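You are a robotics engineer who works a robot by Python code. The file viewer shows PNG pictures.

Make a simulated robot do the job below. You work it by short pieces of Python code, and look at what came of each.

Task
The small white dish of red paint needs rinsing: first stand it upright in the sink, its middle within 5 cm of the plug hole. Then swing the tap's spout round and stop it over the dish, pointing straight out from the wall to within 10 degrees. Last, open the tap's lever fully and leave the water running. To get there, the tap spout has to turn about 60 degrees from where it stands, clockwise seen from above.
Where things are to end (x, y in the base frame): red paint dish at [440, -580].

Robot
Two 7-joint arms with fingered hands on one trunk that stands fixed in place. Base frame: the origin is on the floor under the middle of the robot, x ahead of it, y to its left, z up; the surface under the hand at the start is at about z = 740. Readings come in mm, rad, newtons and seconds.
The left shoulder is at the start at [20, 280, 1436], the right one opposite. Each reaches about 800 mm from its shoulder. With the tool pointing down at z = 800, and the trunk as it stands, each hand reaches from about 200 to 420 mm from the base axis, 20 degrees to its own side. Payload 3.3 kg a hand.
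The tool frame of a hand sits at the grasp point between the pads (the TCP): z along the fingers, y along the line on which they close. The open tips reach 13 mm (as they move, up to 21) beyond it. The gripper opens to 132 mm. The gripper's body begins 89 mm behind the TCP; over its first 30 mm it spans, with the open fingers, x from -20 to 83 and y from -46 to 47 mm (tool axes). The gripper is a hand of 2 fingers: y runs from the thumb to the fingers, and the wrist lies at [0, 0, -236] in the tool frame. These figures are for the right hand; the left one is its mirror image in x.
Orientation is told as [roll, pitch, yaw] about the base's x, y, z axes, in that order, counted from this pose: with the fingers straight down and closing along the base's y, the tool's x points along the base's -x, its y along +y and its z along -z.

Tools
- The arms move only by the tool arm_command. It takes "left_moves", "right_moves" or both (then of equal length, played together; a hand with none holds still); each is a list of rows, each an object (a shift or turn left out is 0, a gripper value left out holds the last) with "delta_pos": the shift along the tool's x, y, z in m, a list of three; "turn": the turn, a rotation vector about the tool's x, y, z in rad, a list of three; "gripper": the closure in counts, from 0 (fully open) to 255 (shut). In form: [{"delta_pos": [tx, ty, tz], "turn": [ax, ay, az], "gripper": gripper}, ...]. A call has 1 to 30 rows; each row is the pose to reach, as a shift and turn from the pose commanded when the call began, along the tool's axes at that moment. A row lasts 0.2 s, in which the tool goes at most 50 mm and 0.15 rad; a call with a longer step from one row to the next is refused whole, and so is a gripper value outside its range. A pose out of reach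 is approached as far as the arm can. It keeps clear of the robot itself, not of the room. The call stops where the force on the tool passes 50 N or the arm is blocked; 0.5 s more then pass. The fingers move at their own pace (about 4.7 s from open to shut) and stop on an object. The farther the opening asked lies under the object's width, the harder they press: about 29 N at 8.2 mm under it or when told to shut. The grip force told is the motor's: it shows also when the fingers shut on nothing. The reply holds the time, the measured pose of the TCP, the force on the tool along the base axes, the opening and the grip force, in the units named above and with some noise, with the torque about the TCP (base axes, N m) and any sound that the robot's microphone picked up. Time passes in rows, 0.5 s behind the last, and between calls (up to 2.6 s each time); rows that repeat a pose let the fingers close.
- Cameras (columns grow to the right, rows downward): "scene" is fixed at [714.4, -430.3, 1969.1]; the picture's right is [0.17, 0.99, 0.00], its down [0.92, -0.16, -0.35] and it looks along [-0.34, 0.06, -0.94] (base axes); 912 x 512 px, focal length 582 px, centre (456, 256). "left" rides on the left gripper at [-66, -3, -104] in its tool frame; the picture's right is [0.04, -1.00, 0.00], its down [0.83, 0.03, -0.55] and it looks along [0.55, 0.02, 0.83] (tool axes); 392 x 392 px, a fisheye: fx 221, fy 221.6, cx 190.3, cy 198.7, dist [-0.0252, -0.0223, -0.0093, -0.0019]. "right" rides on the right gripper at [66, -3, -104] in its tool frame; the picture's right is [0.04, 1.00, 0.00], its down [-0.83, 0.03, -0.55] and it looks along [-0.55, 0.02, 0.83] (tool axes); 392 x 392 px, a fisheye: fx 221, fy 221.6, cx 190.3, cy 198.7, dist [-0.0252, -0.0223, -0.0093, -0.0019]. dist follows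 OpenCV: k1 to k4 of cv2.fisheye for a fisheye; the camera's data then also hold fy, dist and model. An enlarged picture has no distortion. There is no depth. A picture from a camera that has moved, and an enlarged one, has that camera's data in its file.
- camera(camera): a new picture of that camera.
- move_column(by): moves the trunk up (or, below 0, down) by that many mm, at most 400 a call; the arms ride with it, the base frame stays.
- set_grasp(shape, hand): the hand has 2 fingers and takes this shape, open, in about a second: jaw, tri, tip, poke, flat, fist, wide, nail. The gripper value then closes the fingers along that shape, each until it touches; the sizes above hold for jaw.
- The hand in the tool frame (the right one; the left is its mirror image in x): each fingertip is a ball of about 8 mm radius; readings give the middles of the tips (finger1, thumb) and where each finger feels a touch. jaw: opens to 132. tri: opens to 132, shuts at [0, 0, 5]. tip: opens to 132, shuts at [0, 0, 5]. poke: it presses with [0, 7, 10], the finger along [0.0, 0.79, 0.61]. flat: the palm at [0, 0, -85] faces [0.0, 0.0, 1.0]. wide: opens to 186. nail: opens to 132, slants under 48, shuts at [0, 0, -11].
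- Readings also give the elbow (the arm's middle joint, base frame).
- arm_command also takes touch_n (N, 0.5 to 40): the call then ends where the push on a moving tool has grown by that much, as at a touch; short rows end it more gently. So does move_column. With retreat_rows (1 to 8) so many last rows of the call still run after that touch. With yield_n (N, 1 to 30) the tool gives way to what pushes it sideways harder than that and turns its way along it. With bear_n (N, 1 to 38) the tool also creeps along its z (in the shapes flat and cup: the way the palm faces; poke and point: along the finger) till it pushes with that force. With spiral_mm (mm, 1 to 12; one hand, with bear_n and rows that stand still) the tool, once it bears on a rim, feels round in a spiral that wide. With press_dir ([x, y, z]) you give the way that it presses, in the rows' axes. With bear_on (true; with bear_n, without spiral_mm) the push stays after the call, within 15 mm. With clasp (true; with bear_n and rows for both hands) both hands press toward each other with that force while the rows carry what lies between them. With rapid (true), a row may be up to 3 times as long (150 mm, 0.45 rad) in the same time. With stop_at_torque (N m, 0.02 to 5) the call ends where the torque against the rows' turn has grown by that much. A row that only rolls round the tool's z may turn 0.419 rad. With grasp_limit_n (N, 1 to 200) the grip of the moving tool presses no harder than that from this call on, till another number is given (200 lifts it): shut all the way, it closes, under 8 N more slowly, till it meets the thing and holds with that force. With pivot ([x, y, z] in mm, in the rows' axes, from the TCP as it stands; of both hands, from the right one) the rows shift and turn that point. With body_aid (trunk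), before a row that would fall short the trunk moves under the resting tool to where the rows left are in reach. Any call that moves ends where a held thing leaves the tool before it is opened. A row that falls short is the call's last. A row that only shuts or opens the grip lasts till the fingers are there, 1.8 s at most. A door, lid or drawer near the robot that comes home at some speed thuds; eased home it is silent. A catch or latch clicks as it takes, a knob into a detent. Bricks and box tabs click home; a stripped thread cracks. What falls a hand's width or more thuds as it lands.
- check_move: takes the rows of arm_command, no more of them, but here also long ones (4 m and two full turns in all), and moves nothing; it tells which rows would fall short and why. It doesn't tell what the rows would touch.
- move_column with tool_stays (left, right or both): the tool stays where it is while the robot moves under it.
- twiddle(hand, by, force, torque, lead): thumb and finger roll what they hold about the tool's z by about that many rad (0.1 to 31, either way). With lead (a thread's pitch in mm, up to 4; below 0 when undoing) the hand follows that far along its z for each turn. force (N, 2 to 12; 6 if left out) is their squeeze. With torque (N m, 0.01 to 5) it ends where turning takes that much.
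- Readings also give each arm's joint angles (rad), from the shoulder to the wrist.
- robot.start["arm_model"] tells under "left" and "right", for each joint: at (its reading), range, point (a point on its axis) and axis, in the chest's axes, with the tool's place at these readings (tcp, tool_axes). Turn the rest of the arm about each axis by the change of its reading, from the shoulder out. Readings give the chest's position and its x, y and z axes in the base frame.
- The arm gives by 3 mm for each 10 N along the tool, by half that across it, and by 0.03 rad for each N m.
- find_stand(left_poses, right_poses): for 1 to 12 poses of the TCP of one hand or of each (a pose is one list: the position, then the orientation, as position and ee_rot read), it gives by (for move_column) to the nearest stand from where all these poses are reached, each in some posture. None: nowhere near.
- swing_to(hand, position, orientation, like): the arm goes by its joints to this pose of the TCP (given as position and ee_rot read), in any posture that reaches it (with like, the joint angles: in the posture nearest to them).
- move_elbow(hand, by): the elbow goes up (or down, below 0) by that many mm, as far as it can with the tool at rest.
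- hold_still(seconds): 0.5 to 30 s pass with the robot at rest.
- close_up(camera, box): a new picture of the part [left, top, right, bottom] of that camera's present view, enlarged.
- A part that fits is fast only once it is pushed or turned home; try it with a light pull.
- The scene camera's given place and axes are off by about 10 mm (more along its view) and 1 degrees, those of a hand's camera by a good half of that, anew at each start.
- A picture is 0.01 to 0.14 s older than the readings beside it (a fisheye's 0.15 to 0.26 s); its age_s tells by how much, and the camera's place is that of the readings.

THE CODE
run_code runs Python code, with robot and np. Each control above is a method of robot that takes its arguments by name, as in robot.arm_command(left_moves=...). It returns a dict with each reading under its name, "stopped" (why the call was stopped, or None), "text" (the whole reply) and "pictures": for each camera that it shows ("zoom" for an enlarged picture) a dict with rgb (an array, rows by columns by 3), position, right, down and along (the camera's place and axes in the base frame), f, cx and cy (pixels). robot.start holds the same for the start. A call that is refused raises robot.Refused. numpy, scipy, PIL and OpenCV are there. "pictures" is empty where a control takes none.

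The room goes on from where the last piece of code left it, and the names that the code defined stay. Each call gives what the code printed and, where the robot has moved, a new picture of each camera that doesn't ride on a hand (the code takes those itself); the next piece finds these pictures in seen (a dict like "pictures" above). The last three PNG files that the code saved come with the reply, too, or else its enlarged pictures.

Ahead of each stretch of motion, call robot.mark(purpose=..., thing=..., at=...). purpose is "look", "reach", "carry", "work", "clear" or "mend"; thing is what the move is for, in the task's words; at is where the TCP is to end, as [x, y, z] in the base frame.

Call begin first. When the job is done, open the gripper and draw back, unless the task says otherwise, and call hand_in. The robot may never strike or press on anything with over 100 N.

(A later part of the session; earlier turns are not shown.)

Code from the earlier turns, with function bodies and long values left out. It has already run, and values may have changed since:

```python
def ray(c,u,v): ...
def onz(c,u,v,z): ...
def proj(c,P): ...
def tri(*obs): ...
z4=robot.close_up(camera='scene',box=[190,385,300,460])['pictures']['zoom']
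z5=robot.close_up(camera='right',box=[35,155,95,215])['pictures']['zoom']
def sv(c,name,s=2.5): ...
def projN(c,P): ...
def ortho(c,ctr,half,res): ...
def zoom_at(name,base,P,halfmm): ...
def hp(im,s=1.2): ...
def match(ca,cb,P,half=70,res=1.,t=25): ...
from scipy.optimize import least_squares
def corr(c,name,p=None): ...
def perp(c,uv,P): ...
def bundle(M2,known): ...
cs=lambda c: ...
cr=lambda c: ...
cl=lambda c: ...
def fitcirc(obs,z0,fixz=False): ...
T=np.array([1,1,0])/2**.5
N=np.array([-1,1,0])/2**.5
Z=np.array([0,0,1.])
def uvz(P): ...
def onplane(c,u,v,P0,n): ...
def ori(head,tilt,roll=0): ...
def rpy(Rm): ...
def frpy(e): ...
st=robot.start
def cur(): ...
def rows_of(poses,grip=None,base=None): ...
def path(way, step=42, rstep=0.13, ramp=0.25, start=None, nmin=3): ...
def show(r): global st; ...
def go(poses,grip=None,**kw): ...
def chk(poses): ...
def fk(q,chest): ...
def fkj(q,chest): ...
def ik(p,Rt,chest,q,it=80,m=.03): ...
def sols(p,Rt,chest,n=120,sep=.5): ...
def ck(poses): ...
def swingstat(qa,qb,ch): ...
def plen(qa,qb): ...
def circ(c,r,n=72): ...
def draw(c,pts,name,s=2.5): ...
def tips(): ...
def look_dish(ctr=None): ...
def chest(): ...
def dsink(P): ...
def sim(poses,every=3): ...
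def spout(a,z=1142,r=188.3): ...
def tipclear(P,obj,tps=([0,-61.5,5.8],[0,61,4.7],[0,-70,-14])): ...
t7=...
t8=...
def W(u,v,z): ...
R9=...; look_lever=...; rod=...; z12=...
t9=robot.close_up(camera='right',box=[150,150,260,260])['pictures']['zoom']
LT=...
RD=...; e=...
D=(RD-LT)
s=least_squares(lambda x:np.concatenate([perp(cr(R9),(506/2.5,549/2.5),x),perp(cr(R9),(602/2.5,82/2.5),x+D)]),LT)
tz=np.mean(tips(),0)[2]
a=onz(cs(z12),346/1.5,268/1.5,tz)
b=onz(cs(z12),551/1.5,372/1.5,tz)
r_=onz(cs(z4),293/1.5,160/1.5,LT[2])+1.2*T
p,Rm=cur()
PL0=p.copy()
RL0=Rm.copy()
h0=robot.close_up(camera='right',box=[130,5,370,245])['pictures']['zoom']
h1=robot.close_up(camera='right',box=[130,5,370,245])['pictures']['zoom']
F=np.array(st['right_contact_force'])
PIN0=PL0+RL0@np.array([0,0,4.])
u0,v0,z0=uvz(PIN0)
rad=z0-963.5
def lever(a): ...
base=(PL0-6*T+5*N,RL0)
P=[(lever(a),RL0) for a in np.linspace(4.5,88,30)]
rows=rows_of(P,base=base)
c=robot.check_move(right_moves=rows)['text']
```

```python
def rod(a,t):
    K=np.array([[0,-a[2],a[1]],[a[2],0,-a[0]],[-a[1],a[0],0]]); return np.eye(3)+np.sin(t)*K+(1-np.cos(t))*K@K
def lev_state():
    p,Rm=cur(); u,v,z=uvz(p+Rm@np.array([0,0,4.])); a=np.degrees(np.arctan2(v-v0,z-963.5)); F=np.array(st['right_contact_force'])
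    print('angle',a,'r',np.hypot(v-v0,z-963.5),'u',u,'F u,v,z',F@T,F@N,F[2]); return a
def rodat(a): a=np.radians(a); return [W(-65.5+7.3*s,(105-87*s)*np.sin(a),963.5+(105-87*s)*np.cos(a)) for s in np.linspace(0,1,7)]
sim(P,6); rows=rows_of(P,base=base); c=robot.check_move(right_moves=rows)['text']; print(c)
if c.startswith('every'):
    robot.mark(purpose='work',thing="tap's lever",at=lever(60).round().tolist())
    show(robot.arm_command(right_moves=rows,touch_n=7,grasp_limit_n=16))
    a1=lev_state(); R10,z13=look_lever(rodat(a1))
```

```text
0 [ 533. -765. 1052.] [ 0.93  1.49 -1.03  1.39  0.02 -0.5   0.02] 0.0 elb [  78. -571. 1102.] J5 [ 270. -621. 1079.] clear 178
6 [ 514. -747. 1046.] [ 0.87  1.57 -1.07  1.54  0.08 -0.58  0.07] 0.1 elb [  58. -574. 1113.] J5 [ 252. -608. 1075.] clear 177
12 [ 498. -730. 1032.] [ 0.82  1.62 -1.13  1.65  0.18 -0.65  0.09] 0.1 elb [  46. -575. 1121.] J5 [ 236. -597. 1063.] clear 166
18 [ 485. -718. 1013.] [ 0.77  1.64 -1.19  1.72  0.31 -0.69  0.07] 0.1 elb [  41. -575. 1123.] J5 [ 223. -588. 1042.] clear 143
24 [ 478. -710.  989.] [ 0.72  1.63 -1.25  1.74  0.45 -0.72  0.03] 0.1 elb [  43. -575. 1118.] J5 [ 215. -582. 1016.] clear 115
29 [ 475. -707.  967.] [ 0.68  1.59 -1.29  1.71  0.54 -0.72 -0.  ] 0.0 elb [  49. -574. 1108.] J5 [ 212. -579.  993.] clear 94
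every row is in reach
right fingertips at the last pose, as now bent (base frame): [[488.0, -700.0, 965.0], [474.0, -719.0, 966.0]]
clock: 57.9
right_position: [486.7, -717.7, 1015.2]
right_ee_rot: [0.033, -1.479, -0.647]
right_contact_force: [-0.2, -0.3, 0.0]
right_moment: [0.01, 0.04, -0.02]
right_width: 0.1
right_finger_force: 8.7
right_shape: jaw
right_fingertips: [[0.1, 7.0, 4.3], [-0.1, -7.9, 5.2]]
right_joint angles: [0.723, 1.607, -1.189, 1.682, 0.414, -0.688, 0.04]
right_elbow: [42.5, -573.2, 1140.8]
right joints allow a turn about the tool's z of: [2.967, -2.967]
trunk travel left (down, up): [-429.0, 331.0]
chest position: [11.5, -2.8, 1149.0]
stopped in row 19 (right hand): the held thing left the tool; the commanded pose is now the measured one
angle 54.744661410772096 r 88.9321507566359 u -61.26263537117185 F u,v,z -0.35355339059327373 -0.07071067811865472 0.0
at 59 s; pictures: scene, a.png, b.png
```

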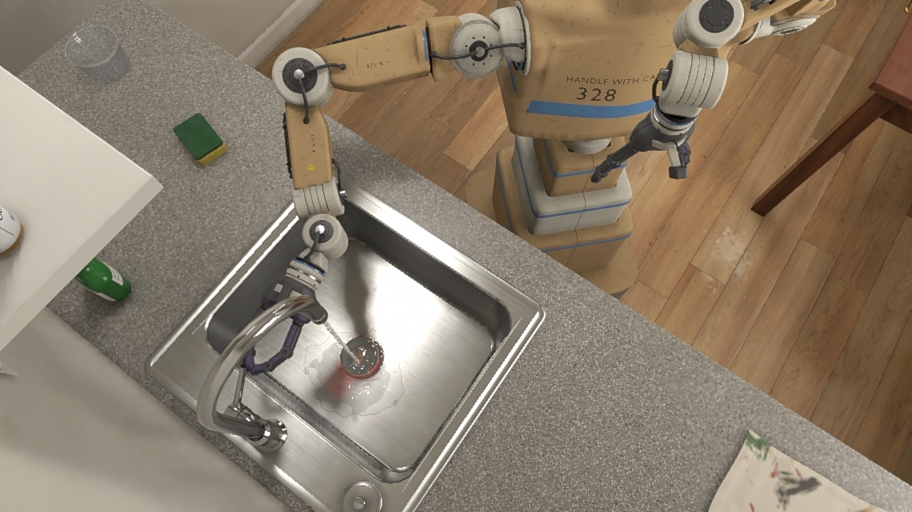

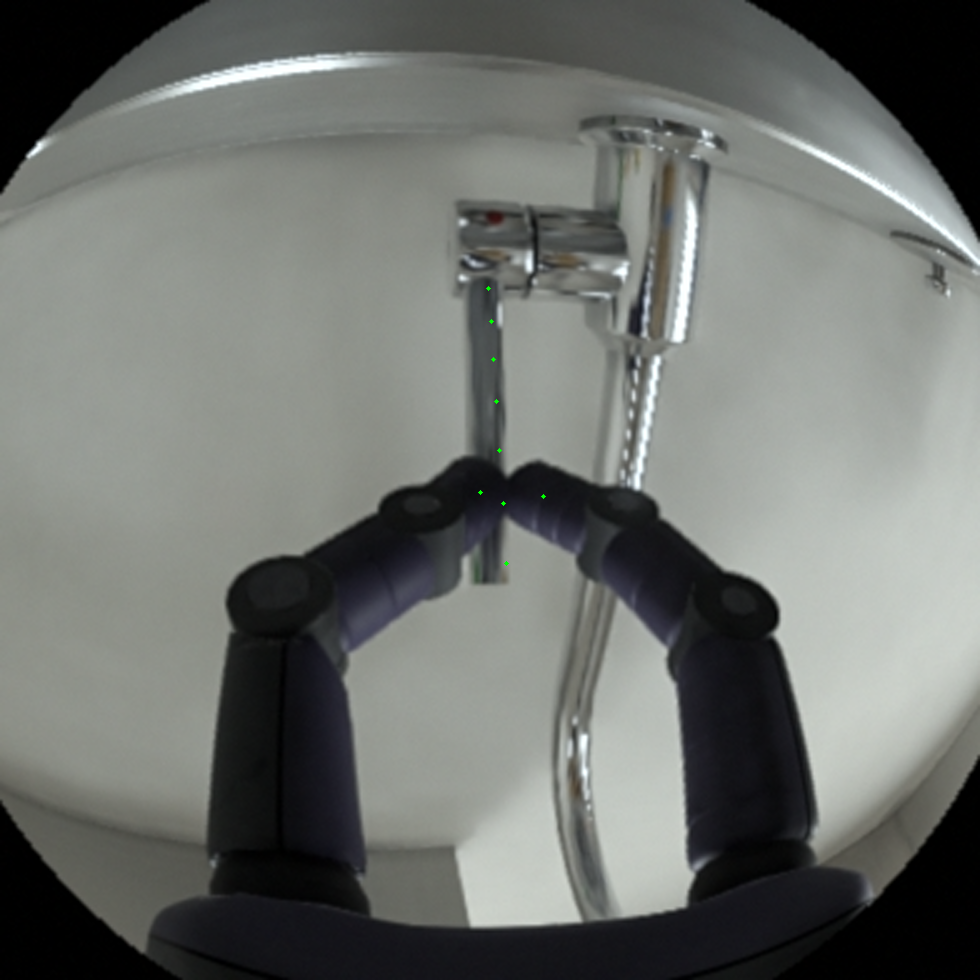

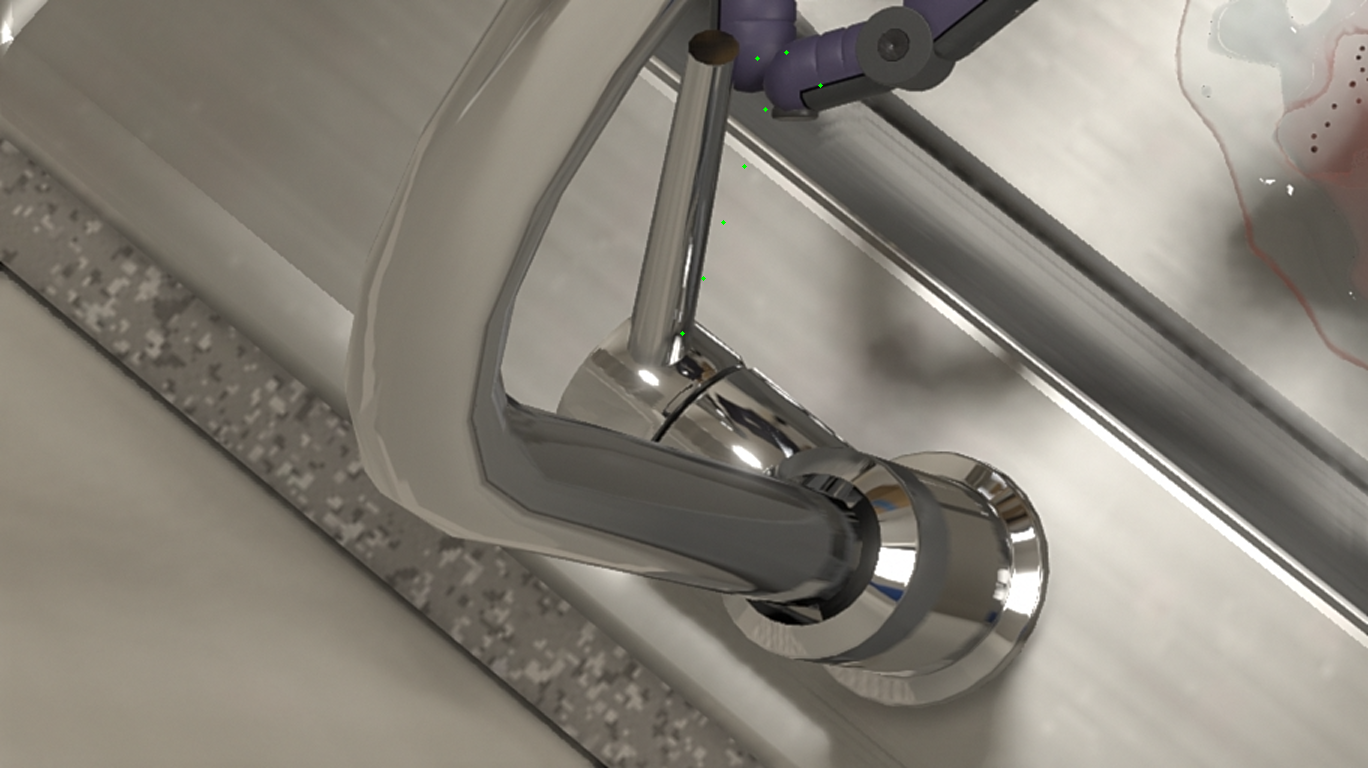

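```python
tp1,e=tri((cs(z13),714/1.5,47/1.5),(cr(R10),490/2.5,583/2.5)); u,v,z=uvz(tp1); A1=np.degrees(np.arctan2(v,z-963.5)); print(u,v,z,e,A1,np.hypot(v,z-963.5))
u_,v_,z_=uvz(onplane(cs(z13),714/1.5,47/1.5,W(-65.6,0,0),T)); print(np.degrees(np.arctan2(v_,z_-963.5)),np.hypot(v_,z_-963.5))
for a in(38,40,42,44): print(a,projN(cs(z13),rodat(a)[0])*1.5,projN(cr(R10),rodat(a)[0])*2.5)
zd=robot.close_up(camera='scene',box=[280,295,440,425])['pictures']['zoom']
```

```text
-65.34208549477601 67.6896912512767 1043.5881019456529 [0.7, 0.7] 40.204172401316804 104.86180608281764
39.853735496561534 105.78676915644685
38 [701.067  59.018] [484.633 585.011]
40 [714.714  49.509] [486.954 584.599]
42 [728.157  40.487] [489.351 583.678]
44 [741.379  31.958] [491.826 582.213]
at 61 s; pictures: 167_zoom.png
```

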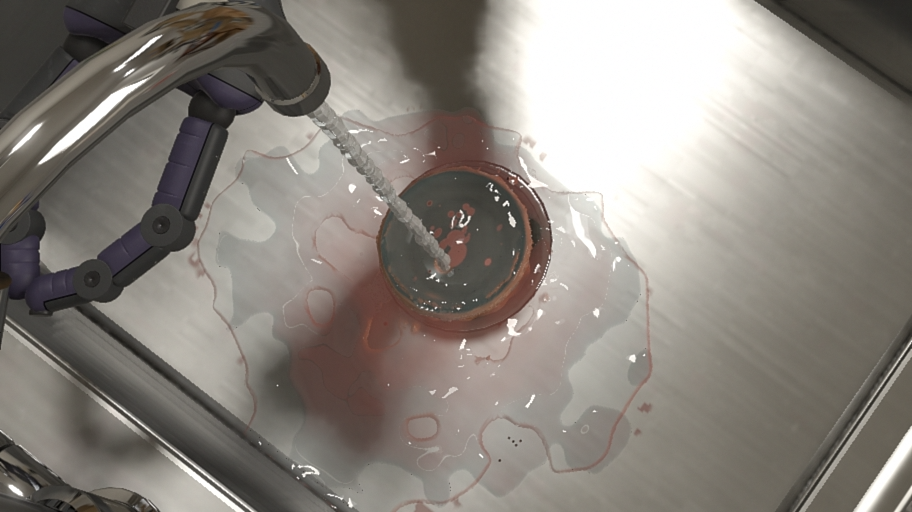

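```python
def hook(a,r=89): a=np.radians(a); return W(-63.8,r*np.sin(a),963.5+r*np.cos(a))-RL0@np.array([0,-.4,5.])
p,Rm=cur()
robot.mark(purpose='mend',thing="tap's lever",at=hook(29).round().tolist())
go([(hook(a),RL0) for a in(54,54,53,51.5,48,42,36,31.5,29)],grip=208)
R11,_=look_lever(rodat(40)); print(uvz(np.mean(tips(),0)))
```

```text
clock: 63.7
right_position: [504.0, -740.7, 1041.4]
right_ee_rot: [0.032, -1.484, -0.645]
right_contact_force: [0.0, 0.1, -0.5]
right_moment: [0.01, -0.02, 0.01]
right_width: 24.6
right_finger_force: 0.1
right_shape: jaw
right_fingertips: [[0.2, 19.8, 5.5], [-0.2, -20.7, 3.1]]
right_joint angles: [0.796, 1.58, -1.1, 1.574, 0.236, -0.609, 0.068]
right_elbow: [54.5, -573.4, 1139.9]
right joints allow a turn about the tool's z of: [2.793, -2.967]
trunk travel left (down, up): [-429.0, 331.0]
chest position: [11.6, -2.9, 1149.0]
[ -65.681   43.149 1041.026]
at 65 s; pictures: scene, a.png, b.png
```

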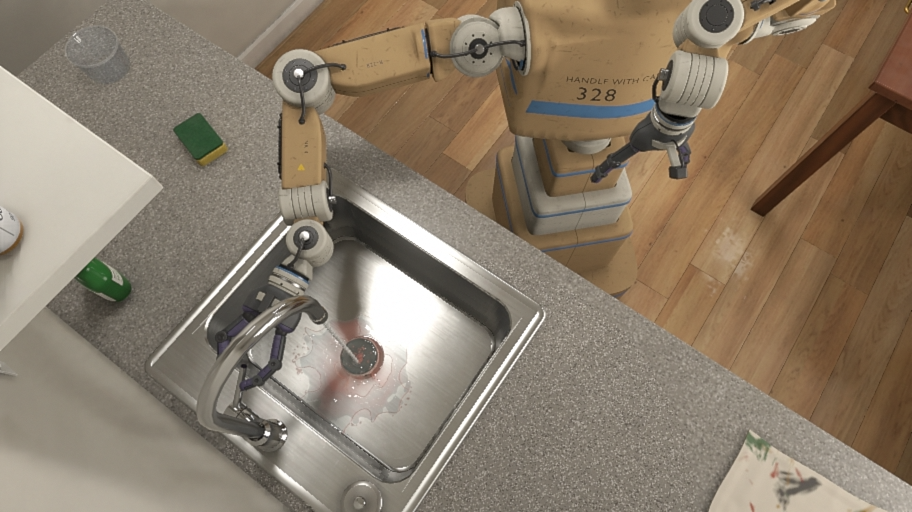

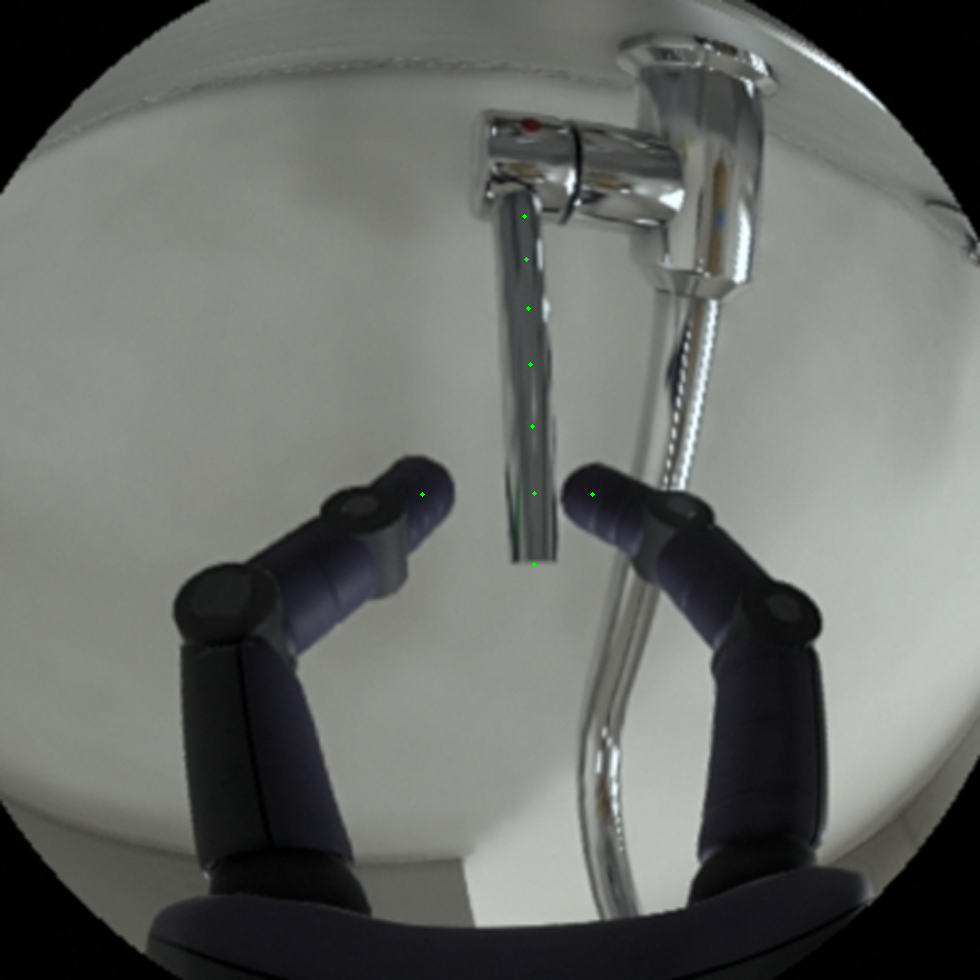

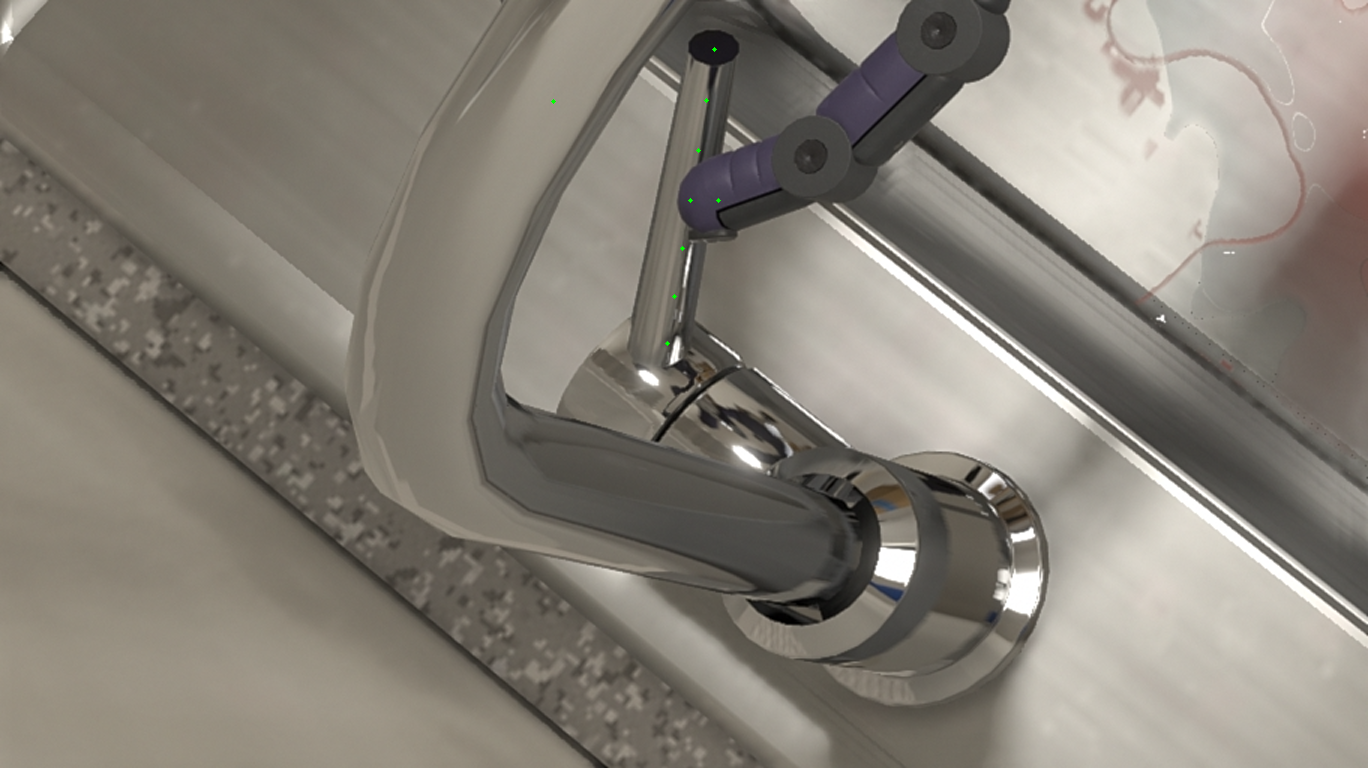

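```python
robot.mark(purpose='work',thing="tap's lever",at=hook(38).round().tolist())
angs=[29]*5+list(np.arange(30.5,43,1.5))+list(44.5+2.6*np.arange(16))
go([(hook(a)+0.8*T,RL0) for a in angs[:5]],grip=255,grasp_limit_n=29)
go([(hook(a)+0.8*T,RL0) for a in angs[5:]],touch_n=12)
lev_state(); R12,z14=look_lever(rodat(40))
```

```text
clock: 66.1
right_position: [505.6, -737.5, 1041.1]
right_ee_rot: [0.027, -1.48, -0.642]
right_contact_force: [0.6, 0.2, -0.7]
right_mean force: [0.08, -0.05, 0.07]
right_moment: [-0.02, -0.03, 0.01]
right_width: 0.2
right_finger_force: 2.9
right_shape: jaw
right_fingertips: [[0.5, 4.8, 5.4], [0.1, -5.7, 4.1]]
right_joint angles: [0.798, 1.58, -1.096, 1.585, 0.232, -0.618, 0.065]
right_elbow: [54.5, -573.4, 1139.9]
right joints allow a turn about the tool's z of: [2.793, -2.967]
trunk travel left (down, up): [-429.0, 331.0]
chest position: [11.6, -2.9, 1149.0]
clock: 68.0
right_position: [501.1, -736.4, 1041.4]
right_ee_rot: [0.019, -1.479, -0.641]
right_contact_force: [0.9, -4.7, 3.1]
right_moment: [0.0, -0.01, 0.03]
right_width: 0.2
right_finger_force: 29.2
right_shape: jaw
right_fingertips: [[0.3, 4.5, 5.7], [-0.5, -2.8, 2.6]]
right_joint angles: [0.787, 1.595, -1.101, 1.609, 0.243, -0.637, 0.07]
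right_elbow: [48.4, -570.9, 1142.6]
right joints allow a turn about the tool's z of: [2.793, -2.967]
trunk travel left (down, up): [-429.0, 331.0]
chest position: [11.3, -3.5, 1148.1]
stopped in row 7 (right hand): the force on the tool changed by as much as was asked; the commanded pose now lies on the row's line, as far along as the tool got
angle 32.403236236158406 r 91.83182673837129 u -64.33484800455571 F u,v,z -2.6870057685088806 -3.959797974644666 3.1
at 69 s; pictures: scene, a.png, b.png
```

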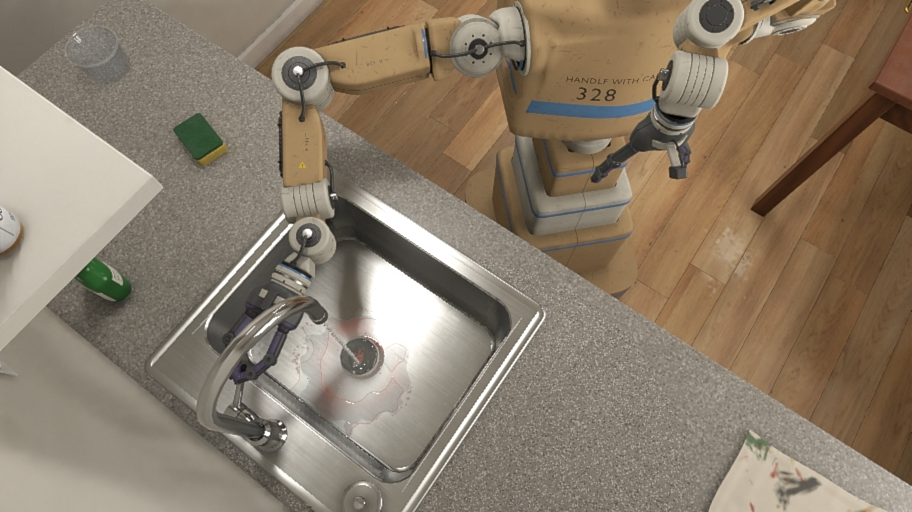

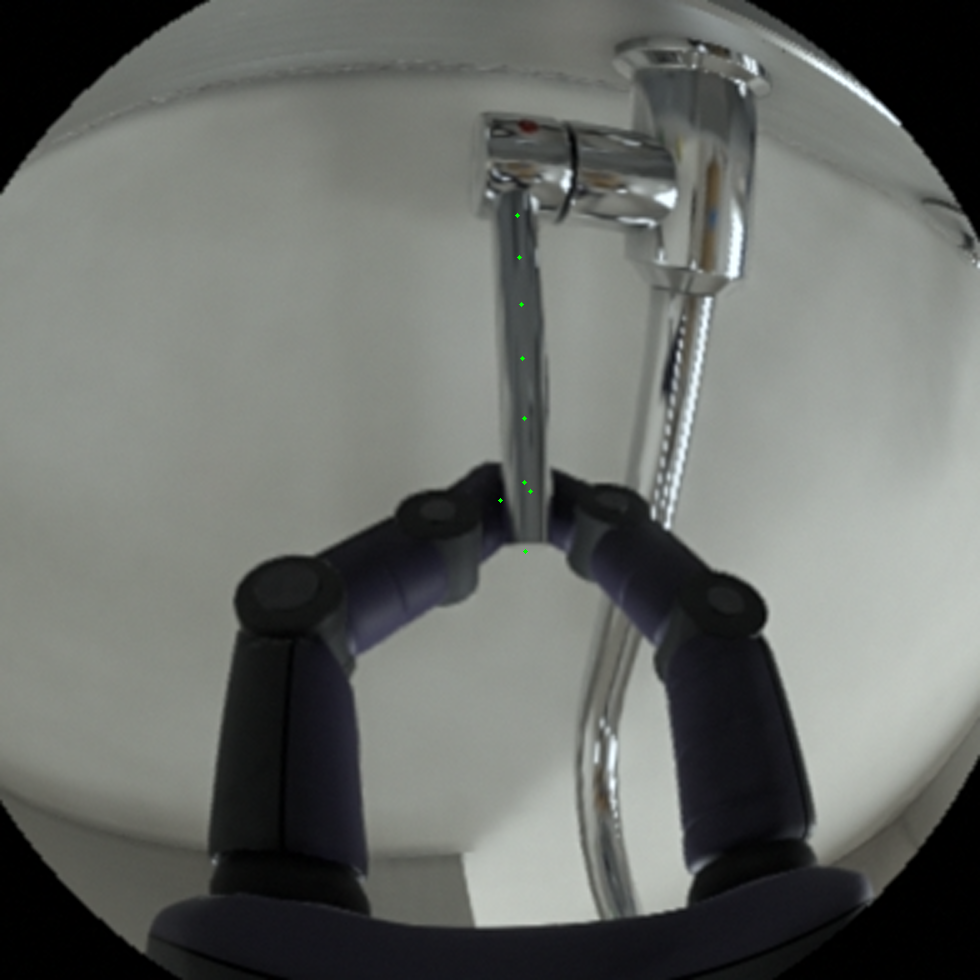

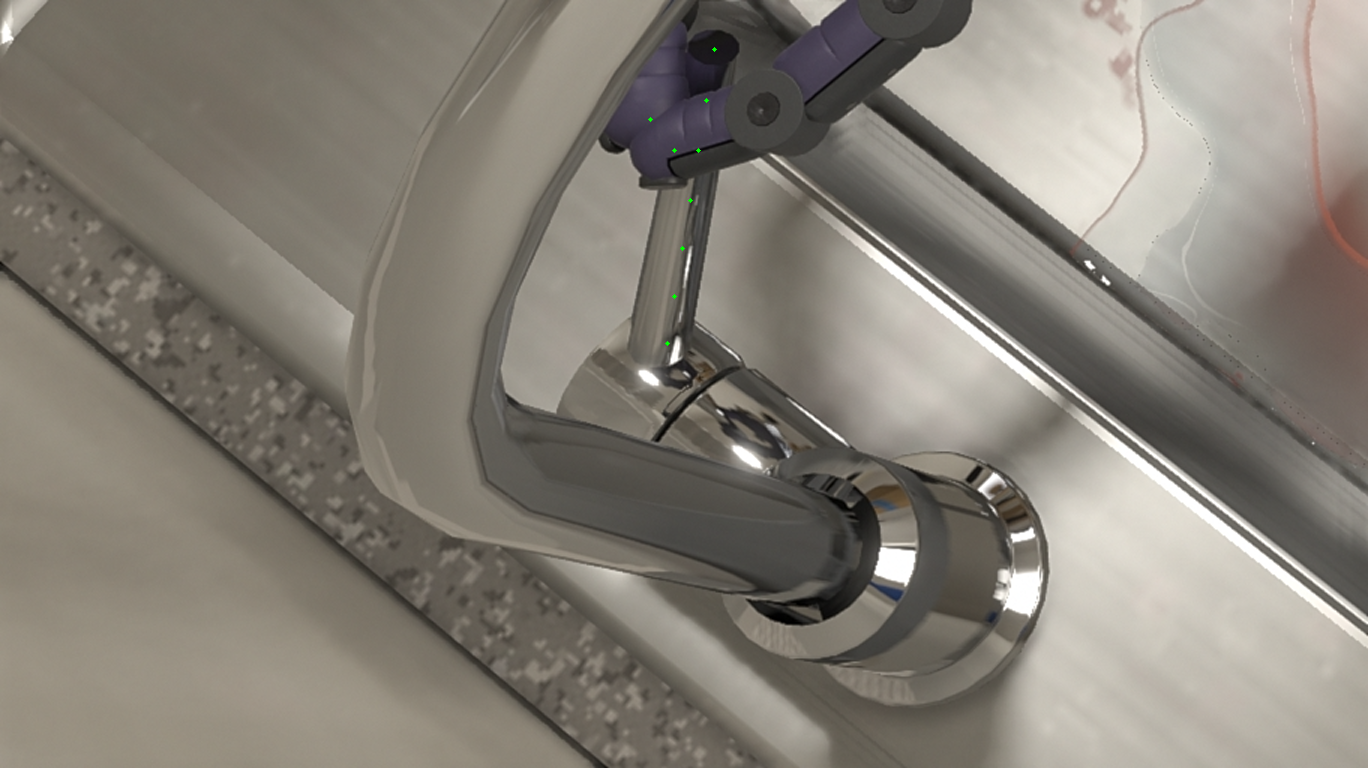

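```python
p,Rm=cur(); END=W(-195,205,1105)
P=path([(p+[0,0,42],Rm),(p+[0,0,52]-50*T+45*N,Rm),(END,ori(-35,72))],step=22,ramp=.3)
sim(P,4); c=ck(P); print(len(P),c)
if c.startswith('every'):
    robot.mark(purpose='clear',thing="tap's lever",at=END.round().tolist())
    go(P,grip=0)
    zs=robot.close_up(camera='scene',box=[180,280,440,465])['pictures']['zoom']
    arch=[spout(135,1166+94*np.sin(a),94+94*np.cos(a)) for a in np.linspace(0,np.pi,12)]
    draw(cs(zs),arch+rodat(40)+list(circ([440,-582.5,767],39,16)),'a.png',1.5)
    Rr=robot.camera(camera='right')['pictures']['right']; sv(Rr,'b.png')
```

```text
0 [ 501. -736. 1044.] [ 0.82  1.61 -1.07  1.62  0.12 -0.64  0.09] 0.0 elb [  47. -576. 1122.] J5 [ 240. -601. 1074.] clear 177
4 [ 477. -738. 1086.] [ 0.87  1.73 -1.02  1.72 -0.02 -0.63  0.17] 0.0 elb [  20. -575. 1148.] J5 [ 216. -601. 1120.] clear 213
8 [ 395. -733. 1096.] [ 0.89  2.05 -1.11  1.95 -0.08 -0.55  0.37] 0.0 elb [ -52. -553. 1202.] J5 [ 139. -593. 1159.] clear 221
12 [ 320. -723. 1103.] [ 0.93  2.33 -1.14  2.09 -0.19 -0.36  0.49] 0.0 elb [-112. -512. 1240.] J5 [  73. -576. 1199.] clear 239
15 [ 301. -721. 1105.] [ 0.94  2.4  -1.15  2.11 -0.21 -0.29  0.51] 0.0 elb [-126. -499. 1247.] J5 [  57. -571. 1209.] clear 245
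16 every row is in reach
clock: 75.2
right_position: [301.1, -720.1, 1103.0]
right_ee_rot: [-0.001, -1.259, -0.603]
right_contact_force: [-0.2, -0.5, -0.4]
right_moment: [0.02, 0.02, 0.01]
right_width: 131.2
right_finger_force: 0.0
right_shape: jaw
right_fingertips: [[-0.4, 74.5, 5.0], [-0.3, -74.7, 4.6]]
right_joint angles: [0.871, 2.416, -1.274, 2.131, 0.023, -0.332, 0.475]
right_elbow: [-112.2, -493.8, 1287.2]
right joints allow a turn about the tool's z of: [2.618, -3.665]
trunk travel left (down, up): [-429.0, 331.0]
chest position: [10.3, -3.5, 1148.0]
at 76 s; pictures: scene, a.png, b.png
```

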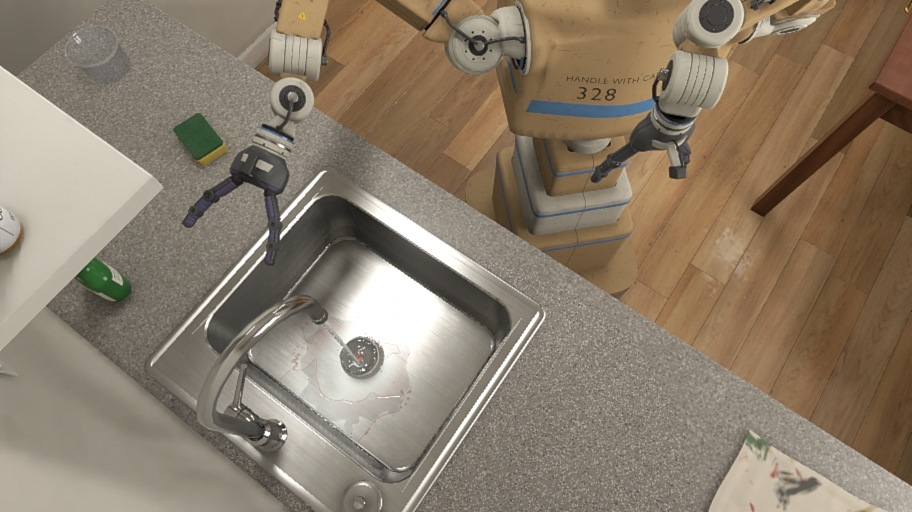

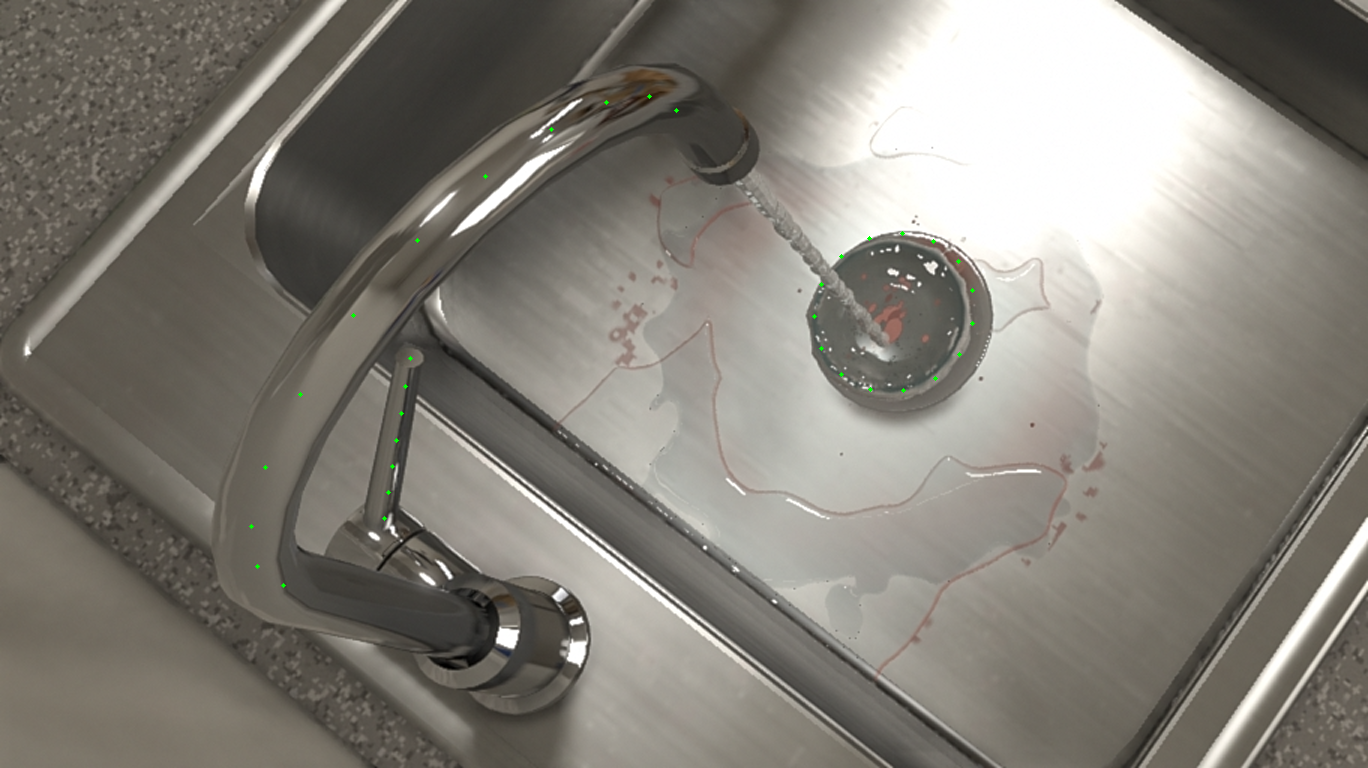

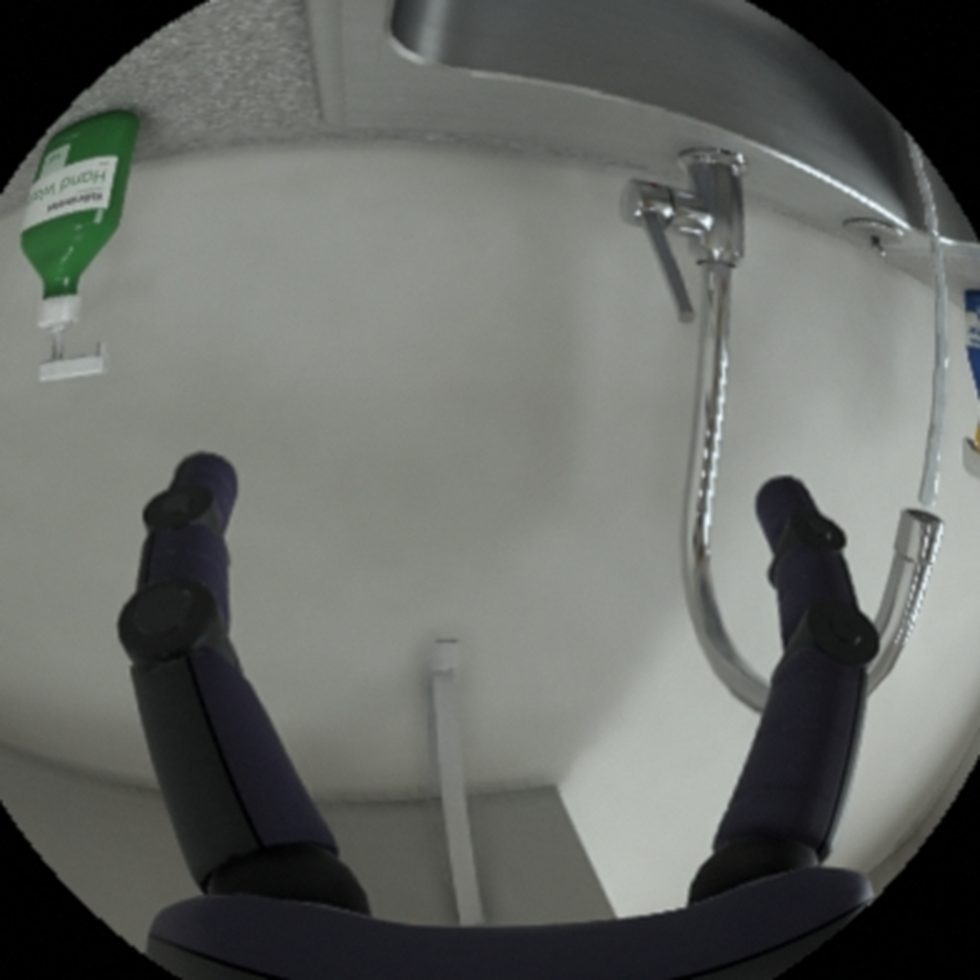

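Request:
hand_in()

```text
Handed in.
```

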